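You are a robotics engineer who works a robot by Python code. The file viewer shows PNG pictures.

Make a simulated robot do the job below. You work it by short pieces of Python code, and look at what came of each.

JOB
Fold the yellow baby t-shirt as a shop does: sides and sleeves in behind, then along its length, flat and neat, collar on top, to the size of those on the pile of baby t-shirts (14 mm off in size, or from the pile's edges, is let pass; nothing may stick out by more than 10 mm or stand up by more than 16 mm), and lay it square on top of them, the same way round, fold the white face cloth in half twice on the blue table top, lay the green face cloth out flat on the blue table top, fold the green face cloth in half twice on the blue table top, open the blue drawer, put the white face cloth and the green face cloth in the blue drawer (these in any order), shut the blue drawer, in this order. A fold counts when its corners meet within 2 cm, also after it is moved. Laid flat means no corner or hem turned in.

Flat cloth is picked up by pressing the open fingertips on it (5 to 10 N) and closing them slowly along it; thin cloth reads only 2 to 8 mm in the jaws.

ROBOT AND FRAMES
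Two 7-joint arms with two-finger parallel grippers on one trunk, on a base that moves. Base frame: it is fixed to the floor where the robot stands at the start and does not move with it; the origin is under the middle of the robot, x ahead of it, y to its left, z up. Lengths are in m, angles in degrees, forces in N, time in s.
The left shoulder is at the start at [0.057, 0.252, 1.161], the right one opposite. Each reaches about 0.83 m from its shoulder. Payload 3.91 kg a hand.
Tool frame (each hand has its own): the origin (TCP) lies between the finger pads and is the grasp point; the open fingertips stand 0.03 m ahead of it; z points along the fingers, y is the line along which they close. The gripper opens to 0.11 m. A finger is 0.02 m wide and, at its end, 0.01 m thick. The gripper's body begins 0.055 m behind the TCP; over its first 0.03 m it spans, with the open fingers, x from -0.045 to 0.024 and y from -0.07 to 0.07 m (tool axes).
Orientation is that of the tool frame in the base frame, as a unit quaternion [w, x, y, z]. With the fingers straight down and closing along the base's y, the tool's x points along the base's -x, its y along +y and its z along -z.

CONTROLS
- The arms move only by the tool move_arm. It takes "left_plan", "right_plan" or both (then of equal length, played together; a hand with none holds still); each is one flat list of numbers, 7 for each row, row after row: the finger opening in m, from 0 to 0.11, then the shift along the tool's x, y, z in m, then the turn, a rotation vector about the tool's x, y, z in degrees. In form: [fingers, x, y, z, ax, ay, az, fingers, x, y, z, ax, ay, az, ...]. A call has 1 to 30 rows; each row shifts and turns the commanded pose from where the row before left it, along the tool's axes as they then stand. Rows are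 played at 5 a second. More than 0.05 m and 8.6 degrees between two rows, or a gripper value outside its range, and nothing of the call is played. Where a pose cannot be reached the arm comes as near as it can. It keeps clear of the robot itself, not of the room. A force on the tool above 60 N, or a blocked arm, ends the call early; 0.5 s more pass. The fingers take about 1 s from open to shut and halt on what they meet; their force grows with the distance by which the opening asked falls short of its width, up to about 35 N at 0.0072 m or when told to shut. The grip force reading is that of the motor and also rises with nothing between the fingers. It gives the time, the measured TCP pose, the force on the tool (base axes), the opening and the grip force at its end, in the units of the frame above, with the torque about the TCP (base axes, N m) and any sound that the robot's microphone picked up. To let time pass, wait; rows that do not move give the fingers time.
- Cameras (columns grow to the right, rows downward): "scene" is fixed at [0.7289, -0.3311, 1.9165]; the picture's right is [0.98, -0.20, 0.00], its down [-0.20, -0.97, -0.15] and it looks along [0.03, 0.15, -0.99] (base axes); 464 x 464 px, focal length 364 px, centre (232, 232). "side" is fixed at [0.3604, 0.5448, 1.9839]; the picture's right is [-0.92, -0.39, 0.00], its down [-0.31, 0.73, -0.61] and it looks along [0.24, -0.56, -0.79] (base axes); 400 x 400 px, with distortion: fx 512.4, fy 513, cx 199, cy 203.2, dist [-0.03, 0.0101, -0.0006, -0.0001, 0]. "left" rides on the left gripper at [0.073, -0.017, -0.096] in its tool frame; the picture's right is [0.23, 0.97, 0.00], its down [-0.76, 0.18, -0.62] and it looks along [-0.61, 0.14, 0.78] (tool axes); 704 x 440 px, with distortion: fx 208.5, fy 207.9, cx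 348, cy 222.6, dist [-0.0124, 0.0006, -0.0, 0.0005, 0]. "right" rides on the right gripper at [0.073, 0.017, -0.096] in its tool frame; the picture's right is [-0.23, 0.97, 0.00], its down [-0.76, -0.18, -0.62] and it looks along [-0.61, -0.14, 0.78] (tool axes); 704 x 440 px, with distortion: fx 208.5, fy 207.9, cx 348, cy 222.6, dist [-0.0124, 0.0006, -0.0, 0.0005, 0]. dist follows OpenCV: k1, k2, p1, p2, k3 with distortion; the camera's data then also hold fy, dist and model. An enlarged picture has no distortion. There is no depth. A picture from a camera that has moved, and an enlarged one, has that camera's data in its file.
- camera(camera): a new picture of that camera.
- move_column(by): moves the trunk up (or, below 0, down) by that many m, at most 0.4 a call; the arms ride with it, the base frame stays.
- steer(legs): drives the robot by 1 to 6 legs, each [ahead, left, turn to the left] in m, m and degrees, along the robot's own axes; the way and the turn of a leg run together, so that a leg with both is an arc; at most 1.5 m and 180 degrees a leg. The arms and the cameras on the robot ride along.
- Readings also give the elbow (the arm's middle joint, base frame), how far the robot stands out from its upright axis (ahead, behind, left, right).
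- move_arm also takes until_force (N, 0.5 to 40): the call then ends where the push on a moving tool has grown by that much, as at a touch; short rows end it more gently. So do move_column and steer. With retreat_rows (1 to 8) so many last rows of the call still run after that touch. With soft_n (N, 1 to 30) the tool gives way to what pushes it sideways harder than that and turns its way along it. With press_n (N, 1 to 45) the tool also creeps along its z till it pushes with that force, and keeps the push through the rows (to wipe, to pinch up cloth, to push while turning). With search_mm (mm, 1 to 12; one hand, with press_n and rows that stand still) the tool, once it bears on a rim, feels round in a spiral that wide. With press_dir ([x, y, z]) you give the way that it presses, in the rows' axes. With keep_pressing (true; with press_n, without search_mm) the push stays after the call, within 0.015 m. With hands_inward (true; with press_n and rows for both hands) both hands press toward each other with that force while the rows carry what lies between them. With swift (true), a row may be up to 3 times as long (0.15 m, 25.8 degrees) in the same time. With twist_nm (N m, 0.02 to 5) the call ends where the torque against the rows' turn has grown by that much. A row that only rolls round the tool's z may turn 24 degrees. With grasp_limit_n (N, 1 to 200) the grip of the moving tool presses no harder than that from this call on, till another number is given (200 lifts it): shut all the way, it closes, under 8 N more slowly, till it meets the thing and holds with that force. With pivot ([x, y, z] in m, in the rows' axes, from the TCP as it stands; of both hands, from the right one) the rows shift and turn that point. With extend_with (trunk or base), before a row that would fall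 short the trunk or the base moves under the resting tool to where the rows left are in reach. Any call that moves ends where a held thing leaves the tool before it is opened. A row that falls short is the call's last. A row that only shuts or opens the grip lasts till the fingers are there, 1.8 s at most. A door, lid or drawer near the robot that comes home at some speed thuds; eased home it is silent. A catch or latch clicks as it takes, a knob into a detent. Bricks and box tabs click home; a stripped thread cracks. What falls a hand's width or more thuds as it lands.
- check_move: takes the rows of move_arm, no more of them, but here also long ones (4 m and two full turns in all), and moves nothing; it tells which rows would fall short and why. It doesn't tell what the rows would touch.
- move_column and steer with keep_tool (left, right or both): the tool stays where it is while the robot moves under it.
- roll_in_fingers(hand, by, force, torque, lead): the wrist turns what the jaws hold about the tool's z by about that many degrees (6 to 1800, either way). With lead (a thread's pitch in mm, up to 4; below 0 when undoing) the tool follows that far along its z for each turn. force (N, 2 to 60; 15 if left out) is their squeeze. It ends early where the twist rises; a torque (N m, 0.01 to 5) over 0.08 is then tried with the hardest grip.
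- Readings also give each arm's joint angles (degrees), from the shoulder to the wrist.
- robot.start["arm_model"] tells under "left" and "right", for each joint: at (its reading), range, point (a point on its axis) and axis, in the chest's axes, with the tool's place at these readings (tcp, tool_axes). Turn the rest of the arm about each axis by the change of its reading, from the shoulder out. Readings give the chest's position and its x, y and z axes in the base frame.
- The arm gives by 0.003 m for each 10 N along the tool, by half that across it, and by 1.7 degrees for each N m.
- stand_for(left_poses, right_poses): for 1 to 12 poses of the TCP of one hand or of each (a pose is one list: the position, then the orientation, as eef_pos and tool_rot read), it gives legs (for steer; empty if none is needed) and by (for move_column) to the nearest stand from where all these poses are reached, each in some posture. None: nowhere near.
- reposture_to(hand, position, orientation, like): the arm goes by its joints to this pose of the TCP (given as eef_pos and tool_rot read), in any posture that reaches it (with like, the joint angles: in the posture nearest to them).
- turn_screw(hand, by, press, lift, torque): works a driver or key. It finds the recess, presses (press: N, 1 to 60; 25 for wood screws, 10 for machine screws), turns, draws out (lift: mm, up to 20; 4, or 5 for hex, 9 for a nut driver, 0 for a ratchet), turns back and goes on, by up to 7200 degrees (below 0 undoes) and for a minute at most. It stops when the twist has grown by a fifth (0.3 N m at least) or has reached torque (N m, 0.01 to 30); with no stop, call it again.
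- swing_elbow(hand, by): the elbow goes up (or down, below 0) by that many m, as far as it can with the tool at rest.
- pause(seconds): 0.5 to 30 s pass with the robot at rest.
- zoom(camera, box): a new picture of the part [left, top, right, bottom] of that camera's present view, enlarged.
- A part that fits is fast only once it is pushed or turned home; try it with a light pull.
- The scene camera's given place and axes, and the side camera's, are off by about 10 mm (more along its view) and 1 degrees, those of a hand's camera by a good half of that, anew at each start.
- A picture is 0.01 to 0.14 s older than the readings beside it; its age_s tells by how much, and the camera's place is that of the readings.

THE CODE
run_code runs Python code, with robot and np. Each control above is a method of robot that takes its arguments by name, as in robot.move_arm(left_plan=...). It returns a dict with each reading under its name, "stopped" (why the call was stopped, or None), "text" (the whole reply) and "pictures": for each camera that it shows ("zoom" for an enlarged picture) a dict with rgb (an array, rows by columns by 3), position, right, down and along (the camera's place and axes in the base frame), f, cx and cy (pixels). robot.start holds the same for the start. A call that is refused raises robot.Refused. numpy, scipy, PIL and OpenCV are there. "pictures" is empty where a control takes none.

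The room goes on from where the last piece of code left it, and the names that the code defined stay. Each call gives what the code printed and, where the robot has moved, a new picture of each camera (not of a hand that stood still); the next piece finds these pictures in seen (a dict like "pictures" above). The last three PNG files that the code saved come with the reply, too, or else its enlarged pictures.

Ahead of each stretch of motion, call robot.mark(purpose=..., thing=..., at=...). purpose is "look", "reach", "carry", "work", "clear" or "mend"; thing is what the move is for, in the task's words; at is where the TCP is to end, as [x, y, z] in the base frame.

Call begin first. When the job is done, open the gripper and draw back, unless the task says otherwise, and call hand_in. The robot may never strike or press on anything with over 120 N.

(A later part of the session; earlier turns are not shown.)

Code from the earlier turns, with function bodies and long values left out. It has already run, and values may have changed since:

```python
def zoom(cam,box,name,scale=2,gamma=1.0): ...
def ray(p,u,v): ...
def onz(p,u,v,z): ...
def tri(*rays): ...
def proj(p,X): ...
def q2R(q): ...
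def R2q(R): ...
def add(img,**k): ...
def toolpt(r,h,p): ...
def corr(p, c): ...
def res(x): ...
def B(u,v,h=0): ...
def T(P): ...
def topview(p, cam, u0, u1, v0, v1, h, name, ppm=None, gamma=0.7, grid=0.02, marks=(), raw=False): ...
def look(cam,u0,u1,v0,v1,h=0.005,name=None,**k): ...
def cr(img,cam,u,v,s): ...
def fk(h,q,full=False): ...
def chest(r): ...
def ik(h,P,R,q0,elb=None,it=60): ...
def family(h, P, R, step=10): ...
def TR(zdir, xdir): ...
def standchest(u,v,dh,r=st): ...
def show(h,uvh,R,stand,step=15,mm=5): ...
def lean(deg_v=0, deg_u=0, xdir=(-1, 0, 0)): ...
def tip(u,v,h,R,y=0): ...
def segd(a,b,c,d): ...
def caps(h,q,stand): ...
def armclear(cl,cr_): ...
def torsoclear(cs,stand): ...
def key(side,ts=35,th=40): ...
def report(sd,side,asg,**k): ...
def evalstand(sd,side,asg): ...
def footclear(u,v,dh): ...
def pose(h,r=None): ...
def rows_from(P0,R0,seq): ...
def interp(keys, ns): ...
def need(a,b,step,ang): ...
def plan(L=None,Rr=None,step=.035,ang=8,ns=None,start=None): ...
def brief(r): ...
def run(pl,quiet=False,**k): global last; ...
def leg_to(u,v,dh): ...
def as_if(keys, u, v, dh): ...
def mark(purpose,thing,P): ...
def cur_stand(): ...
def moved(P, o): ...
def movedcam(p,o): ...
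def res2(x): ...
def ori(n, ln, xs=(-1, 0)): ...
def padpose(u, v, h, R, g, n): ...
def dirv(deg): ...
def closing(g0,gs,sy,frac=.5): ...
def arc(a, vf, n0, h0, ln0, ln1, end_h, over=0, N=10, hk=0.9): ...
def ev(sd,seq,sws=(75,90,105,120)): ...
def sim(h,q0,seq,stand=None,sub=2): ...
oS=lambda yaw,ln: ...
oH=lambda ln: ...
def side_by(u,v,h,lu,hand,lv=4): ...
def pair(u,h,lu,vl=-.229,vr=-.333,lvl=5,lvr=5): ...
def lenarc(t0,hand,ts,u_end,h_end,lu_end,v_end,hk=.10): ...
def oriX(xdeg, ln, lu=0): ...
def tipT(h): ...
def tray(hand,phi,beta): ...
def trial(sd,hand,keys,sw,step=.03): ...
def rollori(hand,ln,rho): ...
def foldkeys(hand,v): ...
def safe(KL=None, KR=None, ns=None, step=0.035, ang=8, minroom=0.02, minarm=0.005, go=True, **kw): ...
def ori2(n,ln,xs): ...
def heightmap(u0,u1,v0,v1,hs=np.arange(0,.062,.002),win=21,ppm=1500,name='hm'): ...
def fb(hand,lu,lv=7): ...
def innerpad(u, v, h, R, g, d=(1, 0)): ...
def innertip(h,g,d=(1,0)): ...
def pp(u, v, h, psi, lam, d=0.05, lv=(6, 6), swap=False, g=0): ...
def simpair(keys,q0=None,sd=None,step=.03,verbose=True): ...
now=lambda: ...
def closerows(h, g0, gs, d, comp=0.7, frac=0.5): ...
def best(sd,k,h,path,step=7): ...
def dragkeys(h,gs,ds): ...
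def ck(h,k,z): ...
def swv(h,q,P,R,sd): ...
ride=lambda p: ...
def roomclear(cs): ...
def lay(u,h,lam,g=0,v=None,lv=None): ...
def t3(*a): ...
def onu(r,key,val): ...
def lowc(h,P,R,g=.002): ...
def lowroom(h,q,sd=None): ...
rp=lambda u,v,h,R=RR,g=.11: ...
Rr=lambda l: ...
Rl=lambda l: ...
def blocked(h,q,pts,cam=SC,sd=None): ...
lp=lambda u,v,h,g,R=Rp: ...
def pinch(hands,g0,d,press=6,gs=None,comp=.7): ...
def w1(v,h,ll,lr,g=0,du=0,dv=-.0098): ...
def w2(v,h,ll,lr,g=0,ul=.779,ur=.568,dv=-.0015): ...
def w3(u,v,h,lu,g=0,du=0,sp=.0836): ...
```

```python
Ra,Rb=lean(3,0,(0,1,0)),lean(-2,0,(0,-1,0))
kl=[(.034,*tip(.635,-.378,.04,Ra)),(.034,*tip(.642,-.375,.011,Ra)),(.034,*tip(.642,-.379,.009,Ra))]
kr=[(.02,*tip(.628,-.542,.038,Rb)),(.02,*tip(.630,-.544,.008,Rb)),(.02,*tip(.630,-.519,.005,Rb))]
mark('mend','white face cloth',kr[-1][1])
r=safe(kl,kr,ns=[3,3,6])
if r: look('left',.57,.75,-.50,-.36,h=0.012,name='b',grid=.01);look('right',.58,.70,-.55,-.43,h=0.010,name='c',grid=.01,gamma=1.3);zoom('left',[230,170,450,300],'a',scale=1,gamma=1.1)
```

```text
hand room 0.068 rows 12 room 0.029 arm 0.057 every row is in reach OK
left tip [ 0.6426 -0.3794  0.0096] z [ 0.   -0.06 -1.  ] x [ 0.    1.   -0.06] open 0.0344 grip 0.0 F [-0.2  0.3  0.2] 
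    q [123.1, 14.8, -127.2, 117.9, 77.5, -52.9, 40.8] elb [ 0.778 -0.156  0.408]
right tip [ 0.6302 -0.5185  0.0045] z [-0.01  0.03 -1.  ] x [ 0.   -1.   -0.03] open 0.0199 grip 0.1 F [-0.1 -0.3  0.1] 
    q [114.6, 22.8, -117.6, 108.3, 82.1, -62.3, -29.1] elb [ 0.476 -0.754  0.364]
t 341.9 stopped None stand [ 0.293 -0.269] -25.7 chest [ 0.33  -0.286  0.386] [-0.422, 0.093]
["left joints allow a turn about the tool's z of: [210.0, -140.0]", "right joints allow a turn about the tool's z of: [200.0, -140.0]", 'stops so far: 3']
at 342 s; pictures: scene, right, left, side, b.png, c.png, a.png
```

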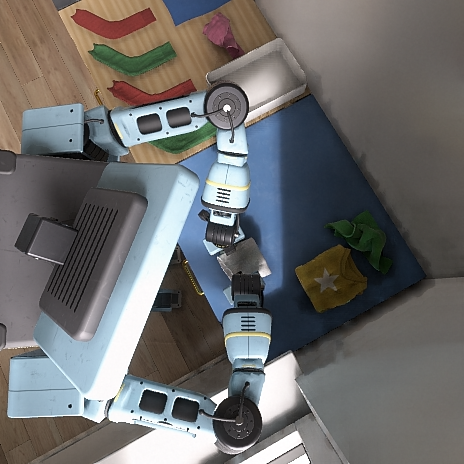

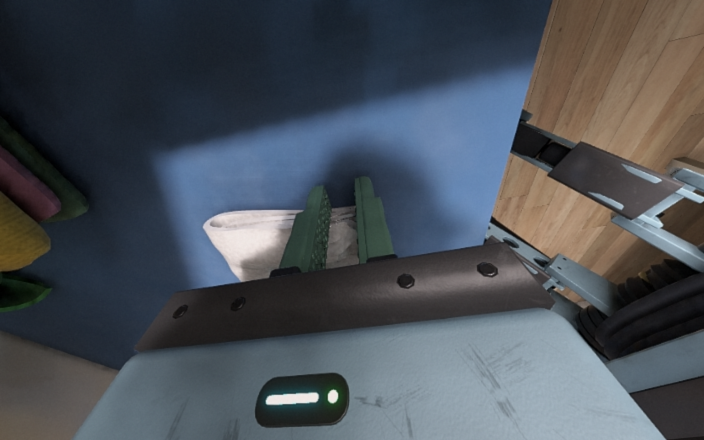

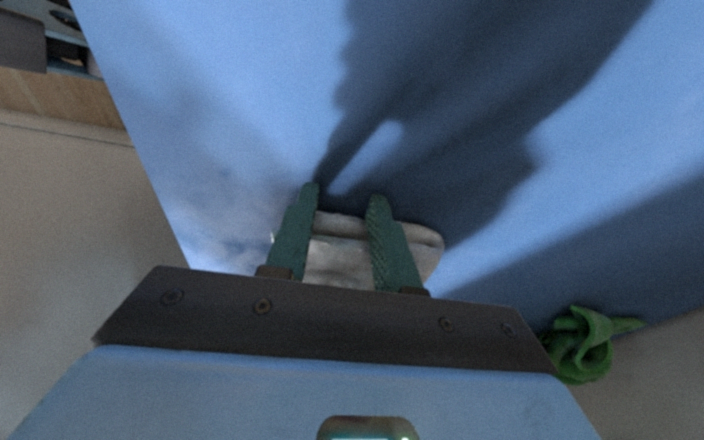

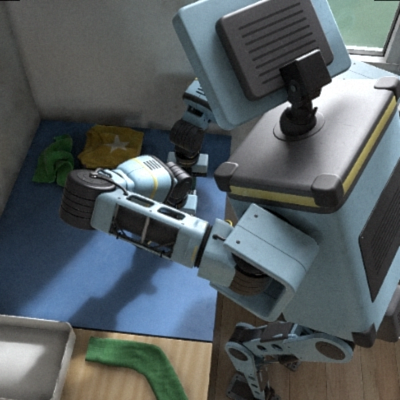

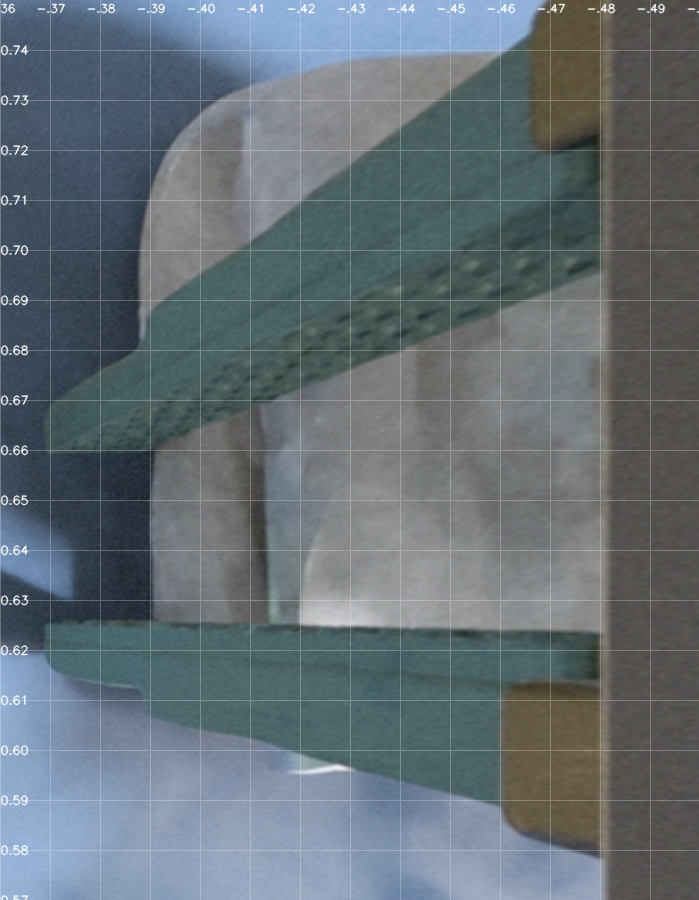

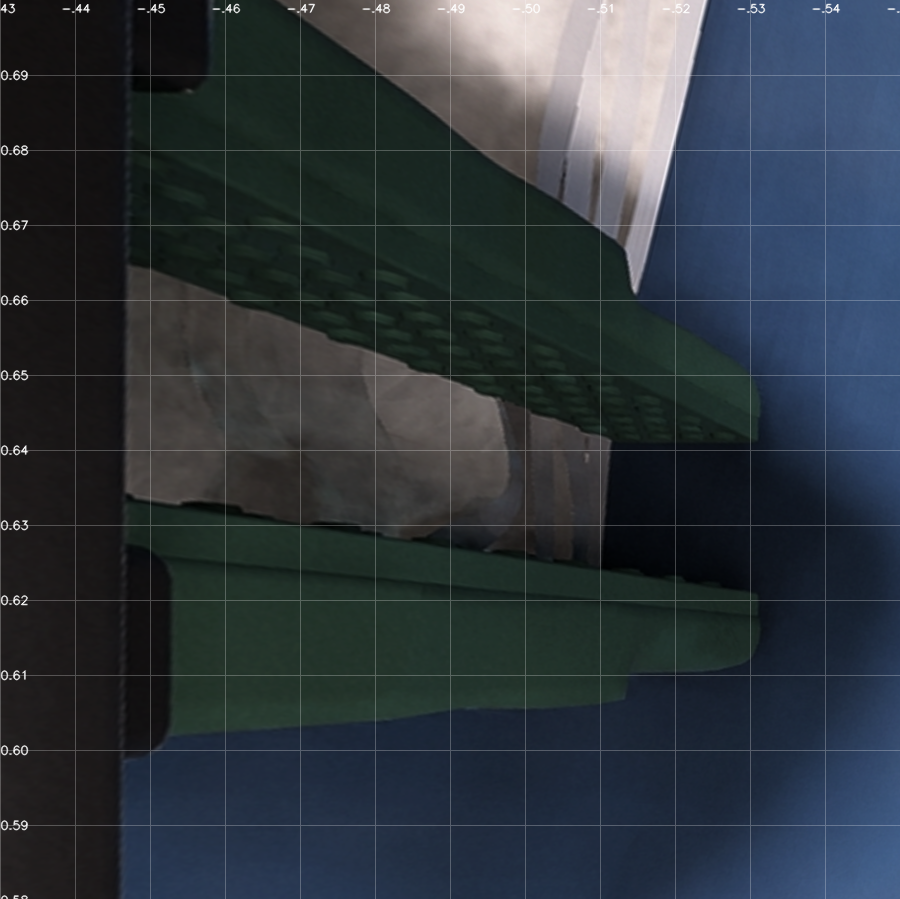

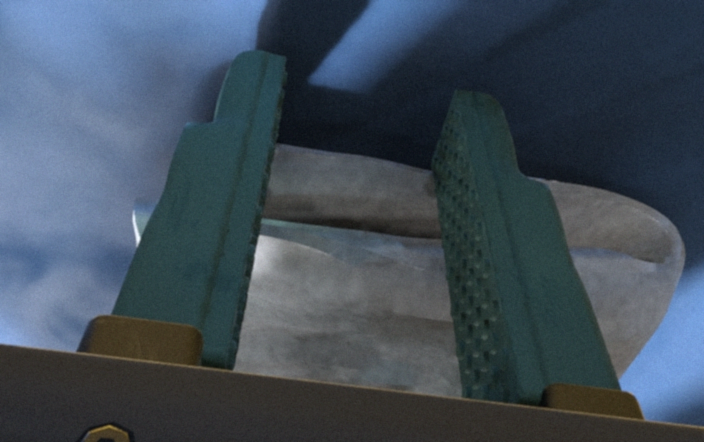

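```python
Rb=lean(-3,-6,(0,-1,0))
kr=[(.022,*tip(.630,-.533,.008,lean(-2,0,(0,-1,0)))),(.032,*tip(.622,-.528,.035,lean(-2,-3,(0,-1,0)))),(.034,*tip(.625,-.50,.042,Rb))]
kl=[(.034,*tip(.642,-.374,.014,Ra)),(.03,*tip(.625,-.378,.04,Ra)),(.03,*tip(.605,-.392,.045,Ra))]
mark('mend','white face cloth',kr[-1][1])
r=safe(kl,kr,ns=[2,2,2])
if r: zoom('left',[290,130,420,290],'b',scale=2,gamma=1.1);zoom('right',[300,130,400,200],'a',scale=2,gamma=1.1);look('right',.58,.70,-.55,-.43,h=0.010,name='c',grid=.01,gamma=1.3);
```

```text
hand room 0.081 rows 6 room 0.029 arm 0.031 every row is in reach OK
left tip [ 0.6047 -0.3921  0.0443] z [-0.   -0.05 -1.  ] x [-0.    1.   -0.05] open 0.0314 grip 0.1 F [-0.3 -0.2 -0.2] 
    q [125.3, 11.0, -122.3, 121.5, 80.9, -56.9, 46.6] elb [ 0.769 -0.177  0.426]
right tip [ 0.6246 -0.5002  0.042 ] z [ 0.1   0.06 -0.99] x [ 0.01 -1.   -0.06] open 0.0347 grip 0.1 F [ 0.  -0.2 -0.1] 
    q [117.8, 24.8, -115.8, 117.3, 76.3, -61.7, -20.4] elb [ 0.468 -0.762  0.385]
t 343.7 stopped None stand [ 0.293 -0.269] -25.7 chest [ 0.33  -0.286  0.388] [-0.422, 0.093]
["left joints allow a turn about the tool's z of: [220.0, -130.0]", "right joints allow a turn about the tool's z of: [200.0, -160.0]", 'stops so far: 3']
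at 344 s; pictures: scene, right, left, side, b.png, a.png, c.png
```

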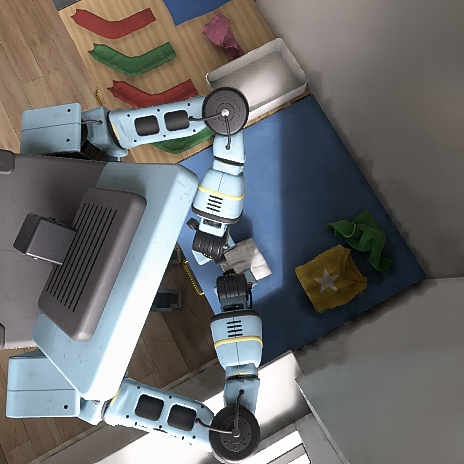

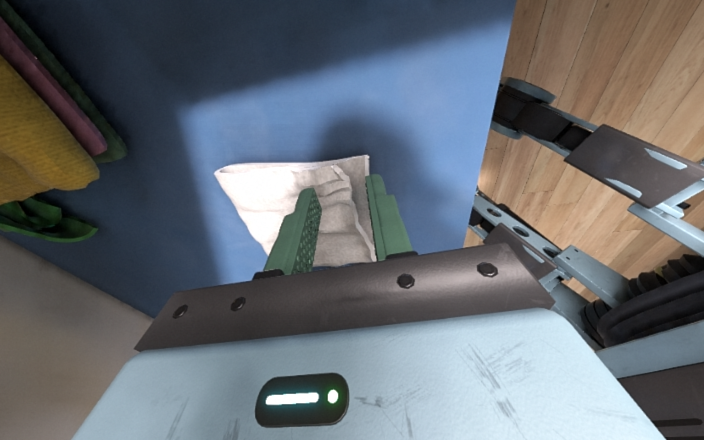

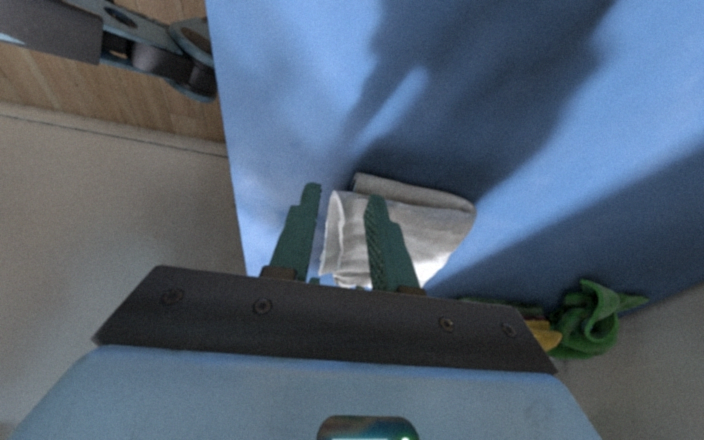

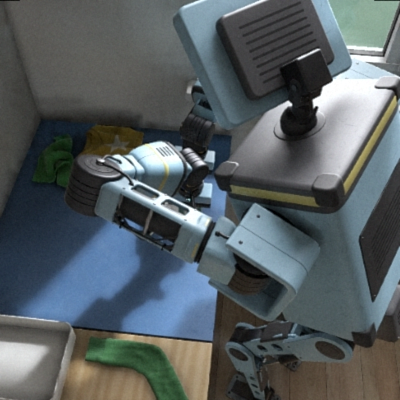

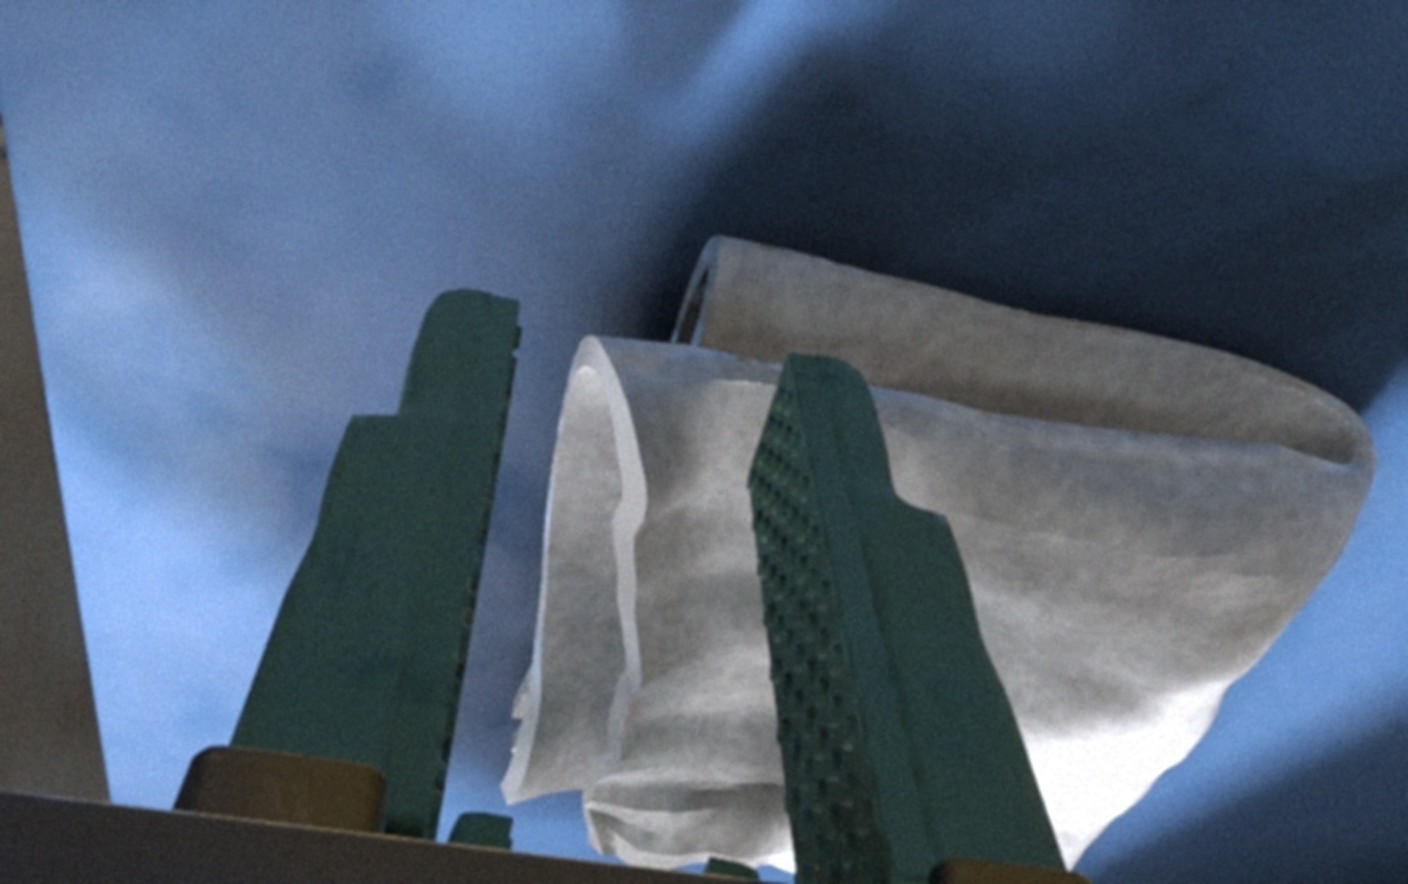

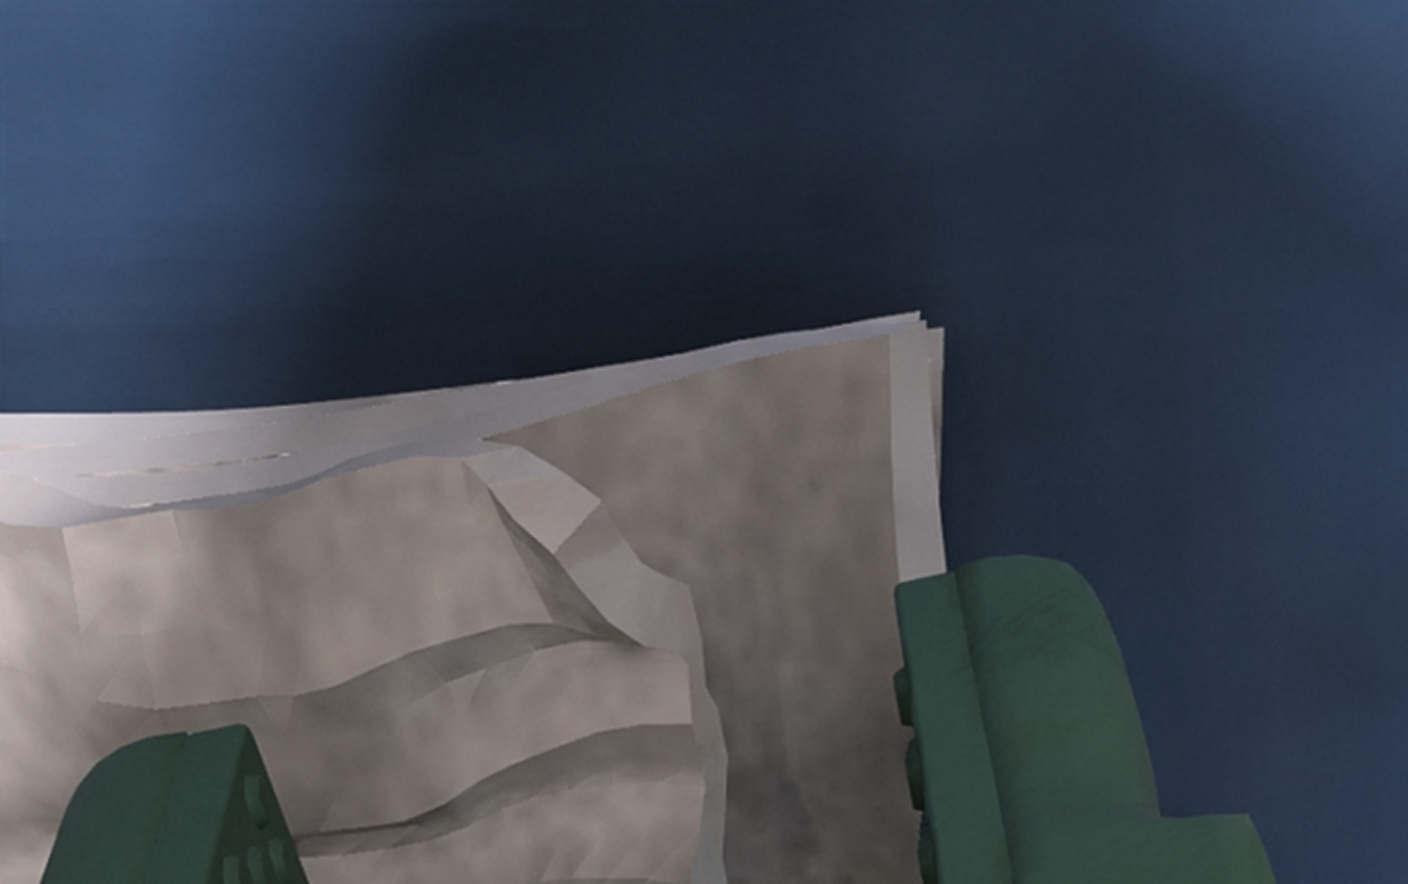

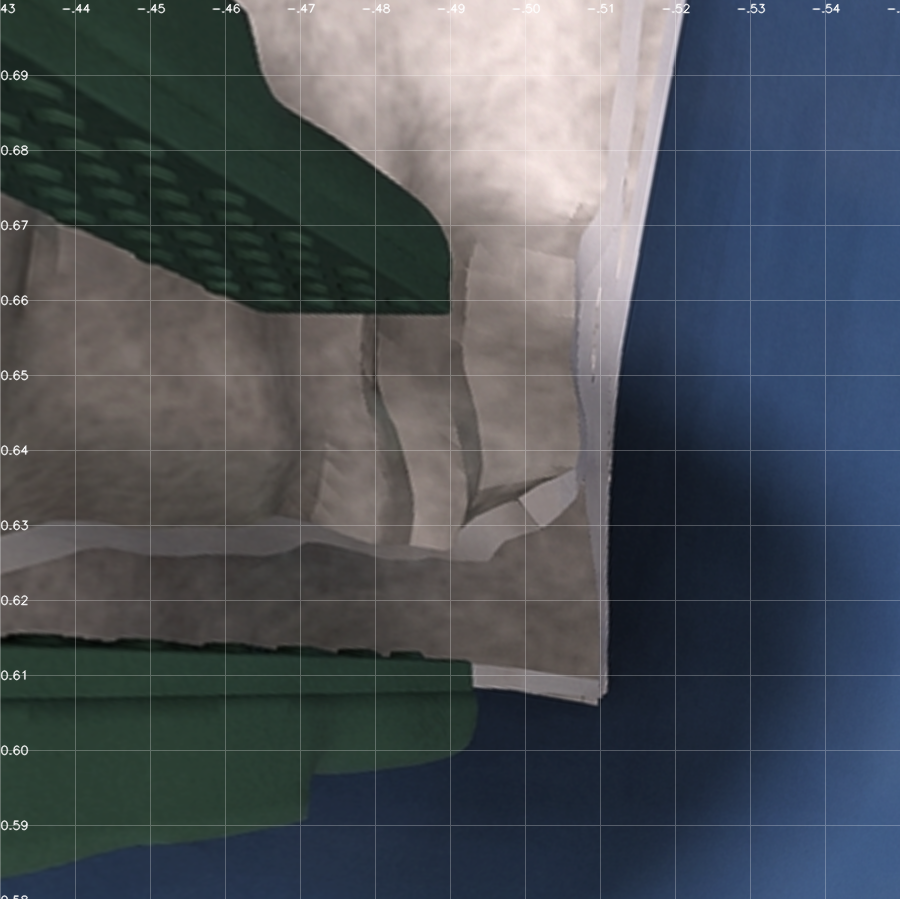

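```python
Ra,Rb=lean(7,-2,(0,1,0)),lean(-4,-8,(0,-1,0))
kl=[(.008,*tip(.578,-.408,.035,Ra)),(.003,*tip(.574,-.411,.014,Ra))]
kr=[innerpad(.6135,-.503,.03,Rb,.028,(-1,0)),innerpad(.6135,-.503,.0105,Rb,.028,(-1,0))]
mark('mend','white face cloth',kr[-1][1])
r=safe(kl,kr,ns=[2,3])
r=run(dict(right_plan=[.028,0,0,0,0,0,0]*5),press_n=4)
p=innertip('right',.028,(-1,0));print(p)
zoom('right',[290,140,400,220],'b',scale=1,gamma=1.1)
kr=[innerpad(p[0],p[1],p[2]-.0003,Rb,g,(-1,0)) for g in(.024,.020,.016,.012)]
kl=[(.003,*tip(u,-.411,.014,Ra)) for u in(.582,.588,.593,.597)]
r=safe(kl,kr,ns=[1,1,1,1])
zoom('right',[290,140,400,220],'a',scale=1,gamma=1.1);look('left',.57,.75,-.50,-.36,h=0.012,name='c',grid=.01);
```

```text
hand room 0.085 rows 5 room 0.035 arm 0.031 every row is in reach OK
left tip [ 0.5738 -0.4107  0.0139] z [ 0.04 -0.12 -0.99] x [ 0.    0.99 -0.12] open 0.0034 grip 0.1 F [-0.1  0.  -0.2] 
    q [120.7, 4.9, -123.9, 121.4, 68.9, -56.4, 58.6] elb [ 0.759 -0.21   0.399]
right tip [ 0.6276 -0.5034  0.0132] z [ 0.14  0.06 -0.99] x [ 0.01 -1.   -0.06] open 0.0277 grip 0.1 F [ 0.6 -0.5  2.5] 
    q [114.3, 25.2, -117.7, 116.3, 69.4, -59.0, -18.7] elb [ 0.465 -0.763  0.364]
t 345.7 stopped None stand [ 0.293 -0.269] -25.7 chest [ 0.33  -0.286  0.388] [-0.422, 0.093]
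["left joints allow a turn about the tool's z of: [130.0, -160.0]", "right joints allow a turn about the tool's z of: [230.0, -160.0]", 'stops so far: 3']
left tip [ 0.5738 -0.4107  0.0139] z [ 0.04 -0.12 -0.99] x [-0.    0.99 -0.12] open 0.0025 grip 0.0 F [-0.2  0.2 -0.2] 
    q [120.7, 4.9, -123.9, 121.4, 68.9, -56.4, 58.6] elb [ 0.759 -0.21   0.399]
right tip [ 0.6276 -0.5034  0.0126] z [ 0.14  0.07 -0.99] x [ 0.01 -1.   -0.07] open 0.0277 grip 0.1 F [ 0.4 -0.5  3.1] 
    q [114.2, 25.2, -117.7, 116.2, 69.3, -58.9, -18.8] elb [ 0.465 -0.763  0.364]
t 346.8 stopped None stand [ 0.293 -0.269] -25.7 chest [ 0.33  -0.286  0.388] [-0.422, 0.093]
["right joints allow a turn about the tool's z of: [240.0, -160.0]", 'stops so far: 3']
[ 0.6137 -0.5034  0.0105]
hand room 0.083 rows 4 room 0.034 arm 0.026 every row is in reach OK
left tip [ 0.5973 -0.4116  0.0142] z [ 0.03 -0.12 -0.99] x [ 0.01  0.99 -0.12] open 0.0022 grip 0.0 F [-0.5 -0.2  0.3] 
    q [121.4, 7.5, -124.6, 119.6, 70.6, -54.7, 53.3] elb [ 0.764 -0.196  0.403]
right tip [ 0.622 -0.503  0.012] z [ 0.15  0.07 -0.99] x [ 0.02 -1.   -0.07] open 0.0126 grip 4.5 F [2.1 0.4 6.1] 
    q [114.1, 25.9, -117.9, 117.4, 68.6, -58.8, -18.6] elb [ 0.462 -0.766  0.363]
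t 348.0 stopped None stand [ 0.293 -0.268] -25.7 chest [ 0.33  -0.286  0.388] [-0.422, 0.093]
["left joints allow a turn about the tool's z of: [150.0, -150.0]", "right joints allow a turn about the tool's z of: [230.0, -170.0]", 'stops so far: 3']
at 348 s; pictures: scene, right, left, side, b.png, a.png, c.png
```

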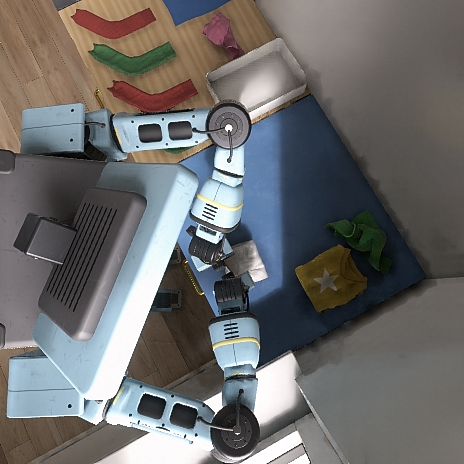

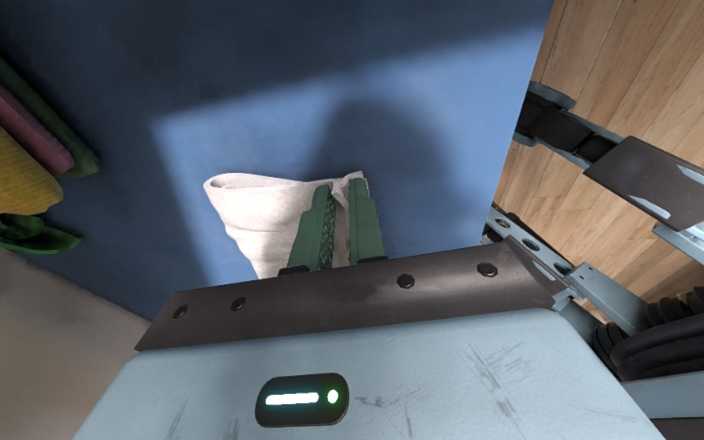

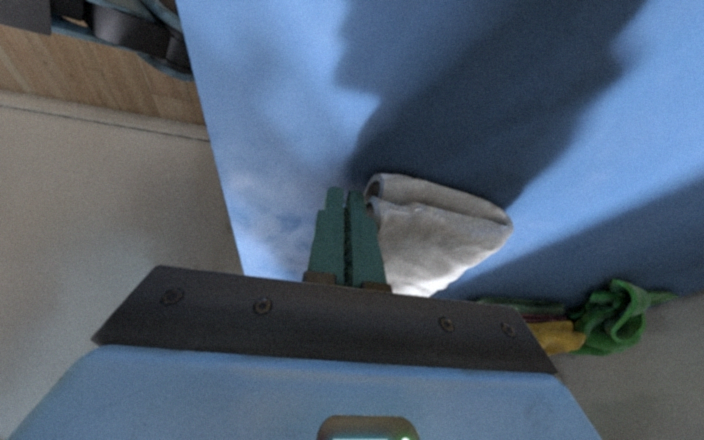

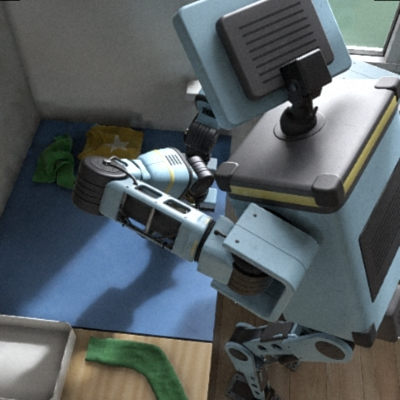

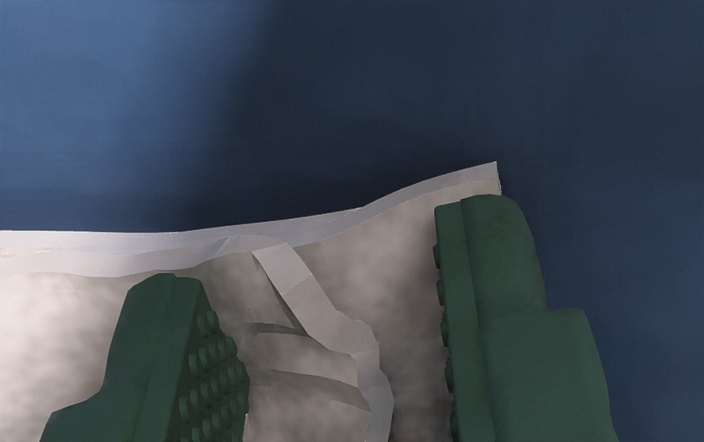

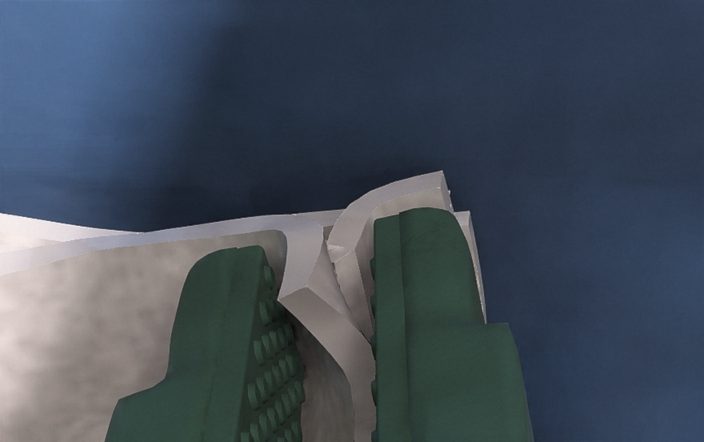

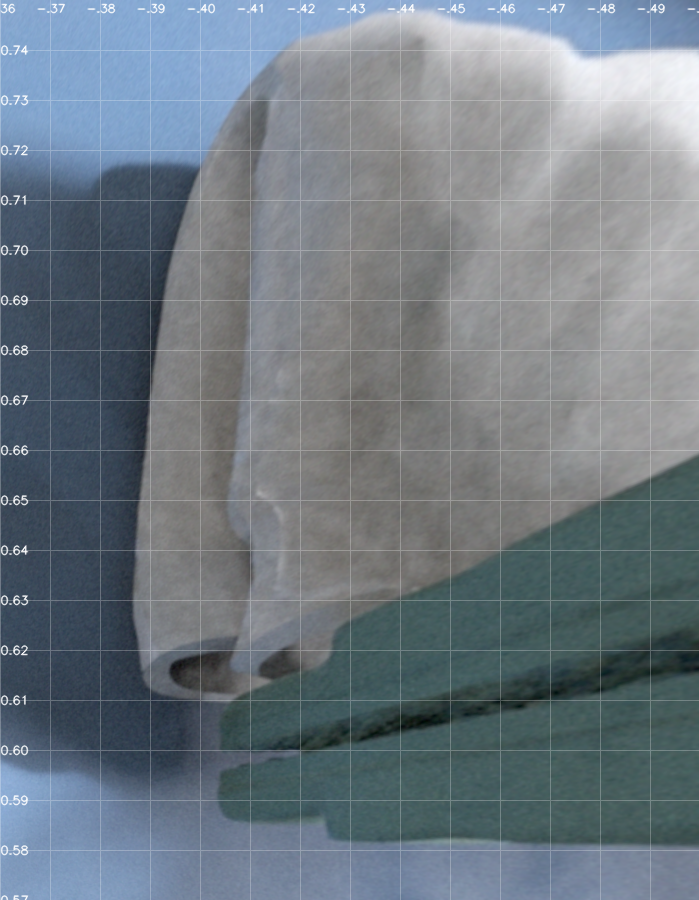

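```python
kr=[(.016,*tip(.622,-.503,.022,Rb)),(.032,*tip(.625,-.50,.042,lean(-3,-6,(0,-1,0))))]
kl=[(.003,*tip(.588,-.41,.018,Ra)),(.03,*tip(.598,-.395,.045,lean(4,0,(0,1,0))))]
mark('mend','white face cloth',kr[-1][1])
r=safe(kl,kr,ns=[2,3])
if r: zoom('left',[290,130,420,290],'b',scale=2,gamma=1.1);zoom('right',[300,130,400,200],'a',scale=2,gamma=1.1);look('right',.58,.70,-.55,-.43,h=0.010,name='c',grid=.01,gamma=1.3);
```

```text
hand room 0.089 rows 5 room 0.034 arm 0.027 every row is in reach OK
left tip [ 0.5983 -0.395   0.0454] z [-0.   -0.07 -1.  ] x [ 0.    1.   -0.07] open 0.0297 grip 0.0 F [-0.3 -0.  -0.2] 
    q [125.7, 10.3, -122.6, 122.4, 79.5, -55.6, 48.6] elb [ 0.768 -0.18   0.429]
right tip [ 0.623  -0.4992  0.0397] z [ 0.1   0.05 -0.99] x [ 0.01 -1.   -0.05] open 0.0325 grip 0.1 F [0.4 0.2 0. ] 
    q [117.0, 24.7, -115.4, 117.3, 75.7, -62.5, -20.2] elb [ 0.468 -0.761  0.381]
t 349.4 stopped None stand [ 0.293 -0.268] -25.7 chest [ 0.33  -0.286  0.388] [-0.422, 0.093]
["left joints allow a turn about the tool's z of: [170.0, -130.0]", "right joints allow a turn about the tool's z of: [200.0, -150.0]", 'stops so far: 3']
at 349 s; pictures: scene, right, left, side, b.png, a.png, c.png
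```

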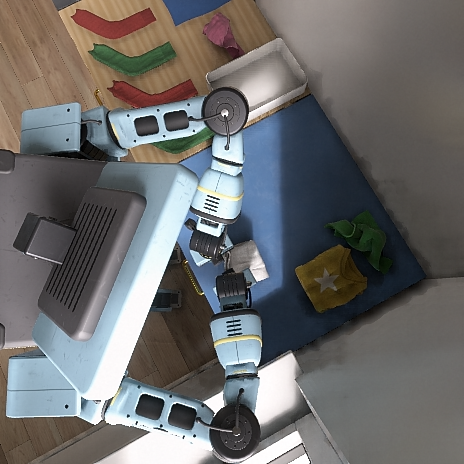

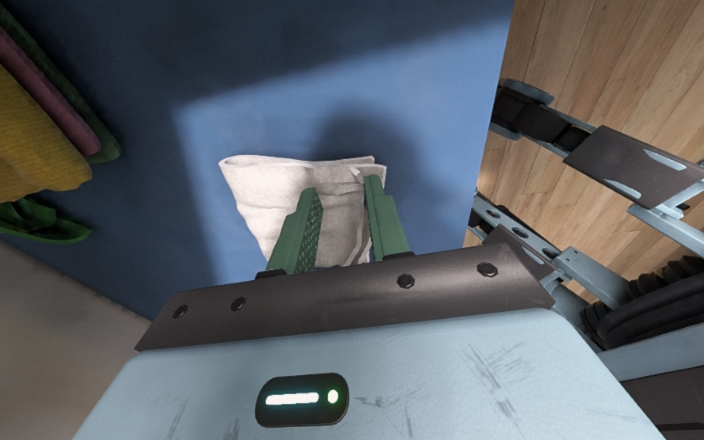

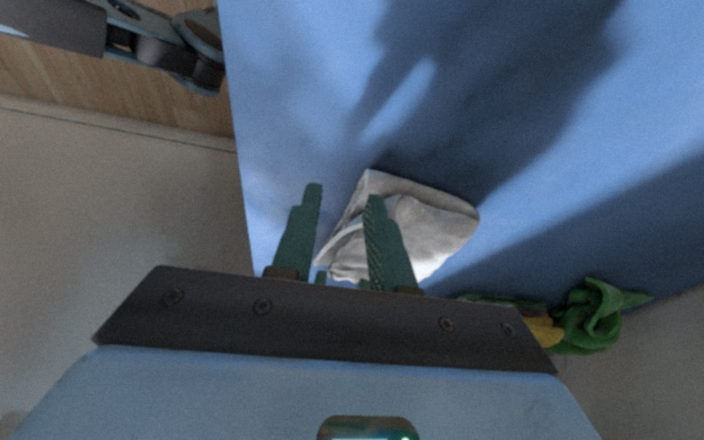

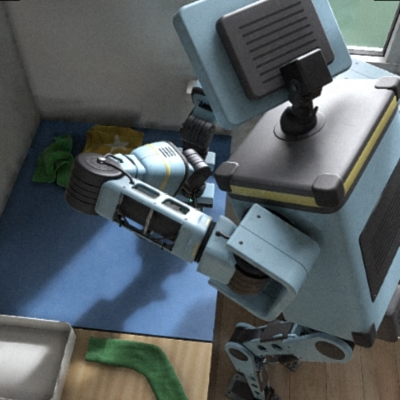

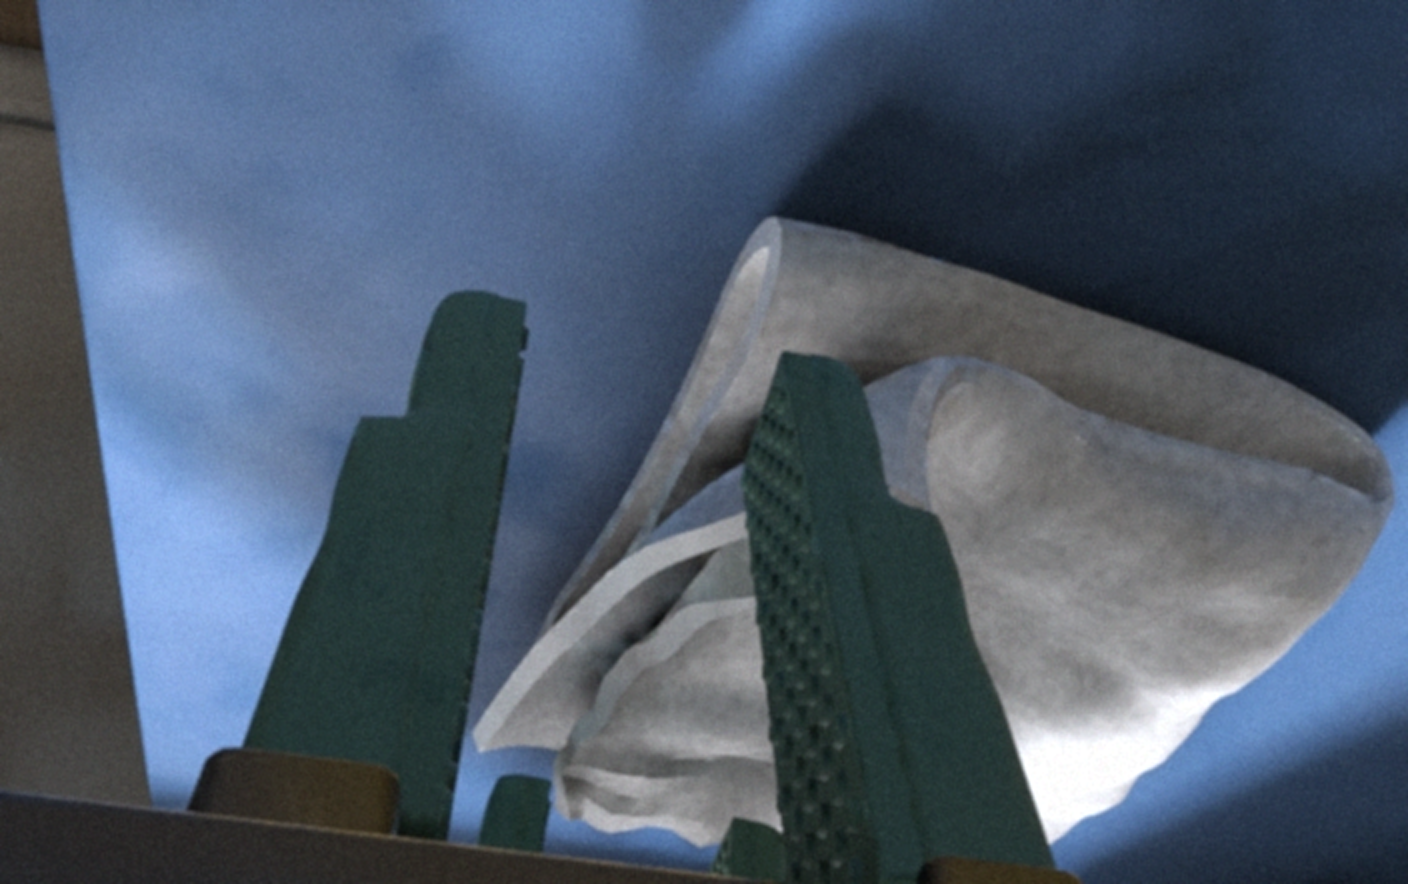

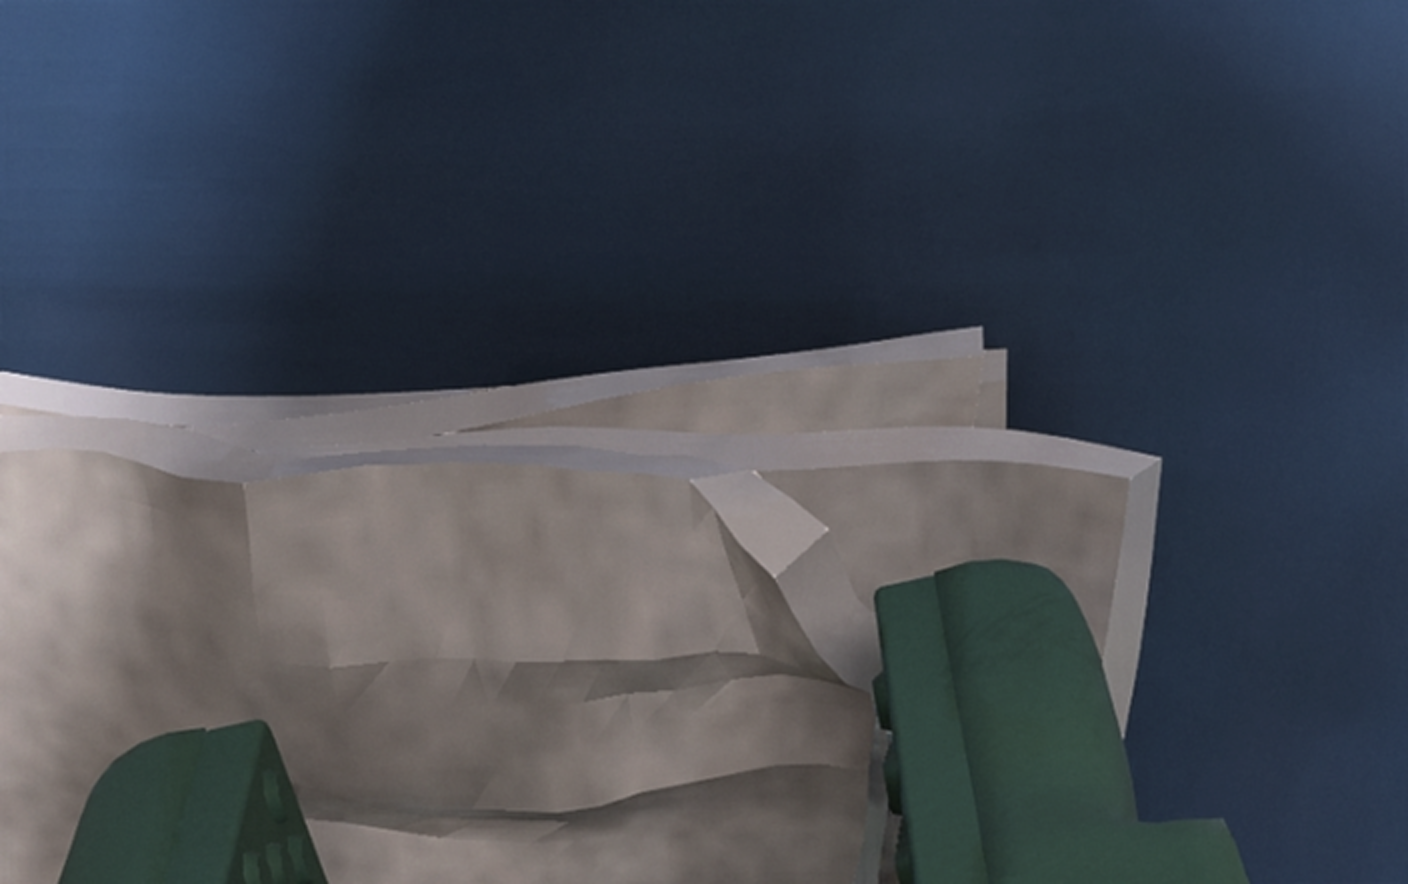

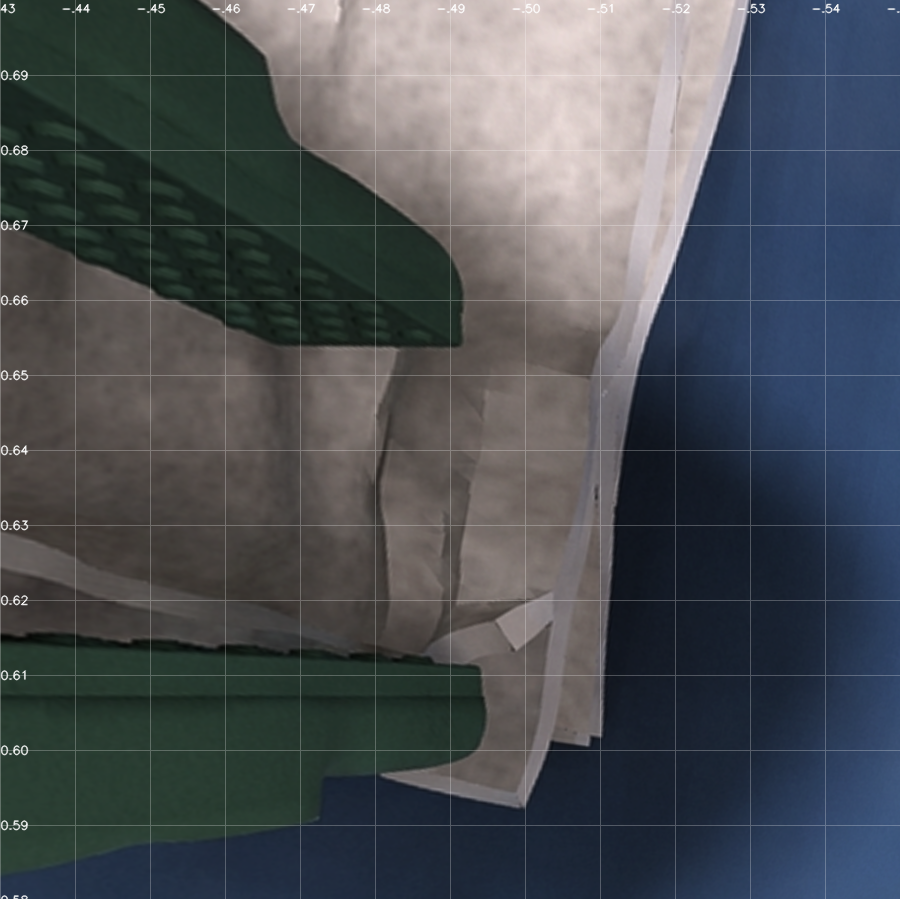

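```python
import inspect
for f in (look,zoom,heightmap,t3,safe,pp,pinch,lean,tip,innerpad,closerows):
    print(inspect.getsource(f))
print(tipT('left'),tipT('right'))
look('scene',0.52,0.80,-0.60,-0.32,h=0.012,name='a1');
look('side',0.52,0.80,-0.60,-0.32,h=0.012,name='a2');
```

```text
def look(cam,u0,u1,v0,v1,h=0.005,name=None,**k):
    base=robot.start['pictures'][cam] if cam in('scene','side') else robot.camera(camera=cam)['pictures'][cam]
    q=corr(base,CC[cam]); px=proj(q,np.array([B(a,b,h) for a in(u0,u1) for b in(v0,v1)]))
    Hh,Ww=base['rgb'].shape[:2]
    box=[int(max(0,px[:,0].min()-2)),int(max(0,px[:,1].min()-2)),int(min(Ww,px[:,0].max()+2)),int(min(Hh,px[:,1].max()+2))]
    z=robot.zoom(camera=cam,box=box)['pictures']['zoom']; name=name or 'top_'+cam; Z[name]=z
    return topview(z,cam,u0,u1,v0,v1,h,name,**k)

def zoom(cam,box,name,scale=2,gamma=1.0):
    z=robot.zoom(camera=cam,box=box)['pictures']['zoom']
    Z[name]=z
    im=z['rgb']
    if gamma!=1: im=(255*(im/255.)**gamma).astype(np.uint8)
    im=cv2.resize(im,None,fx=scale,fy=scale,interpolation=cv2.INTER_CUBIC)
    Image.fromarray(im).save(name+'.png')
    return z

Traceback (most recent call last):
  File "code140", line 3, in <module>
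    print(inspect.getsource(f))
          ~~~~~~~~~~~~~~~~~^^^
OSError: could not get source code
at 349 s; pictures: none, as the robot has not moved
```

```python
print(tipT('left'),tipT('right'))
look('scene',0.52,0.80,-0.60,-0.32,h=0.012,name='a1');
look('side',0.52,0.80,-0.60,-0.32,h=0.012,name='a2');
```

```text
[ 0.5983 -0.395   0.0454] [ 0.623  -0.4992  0.0397]
at 349 s; pictures: a1.png, a2.png
```

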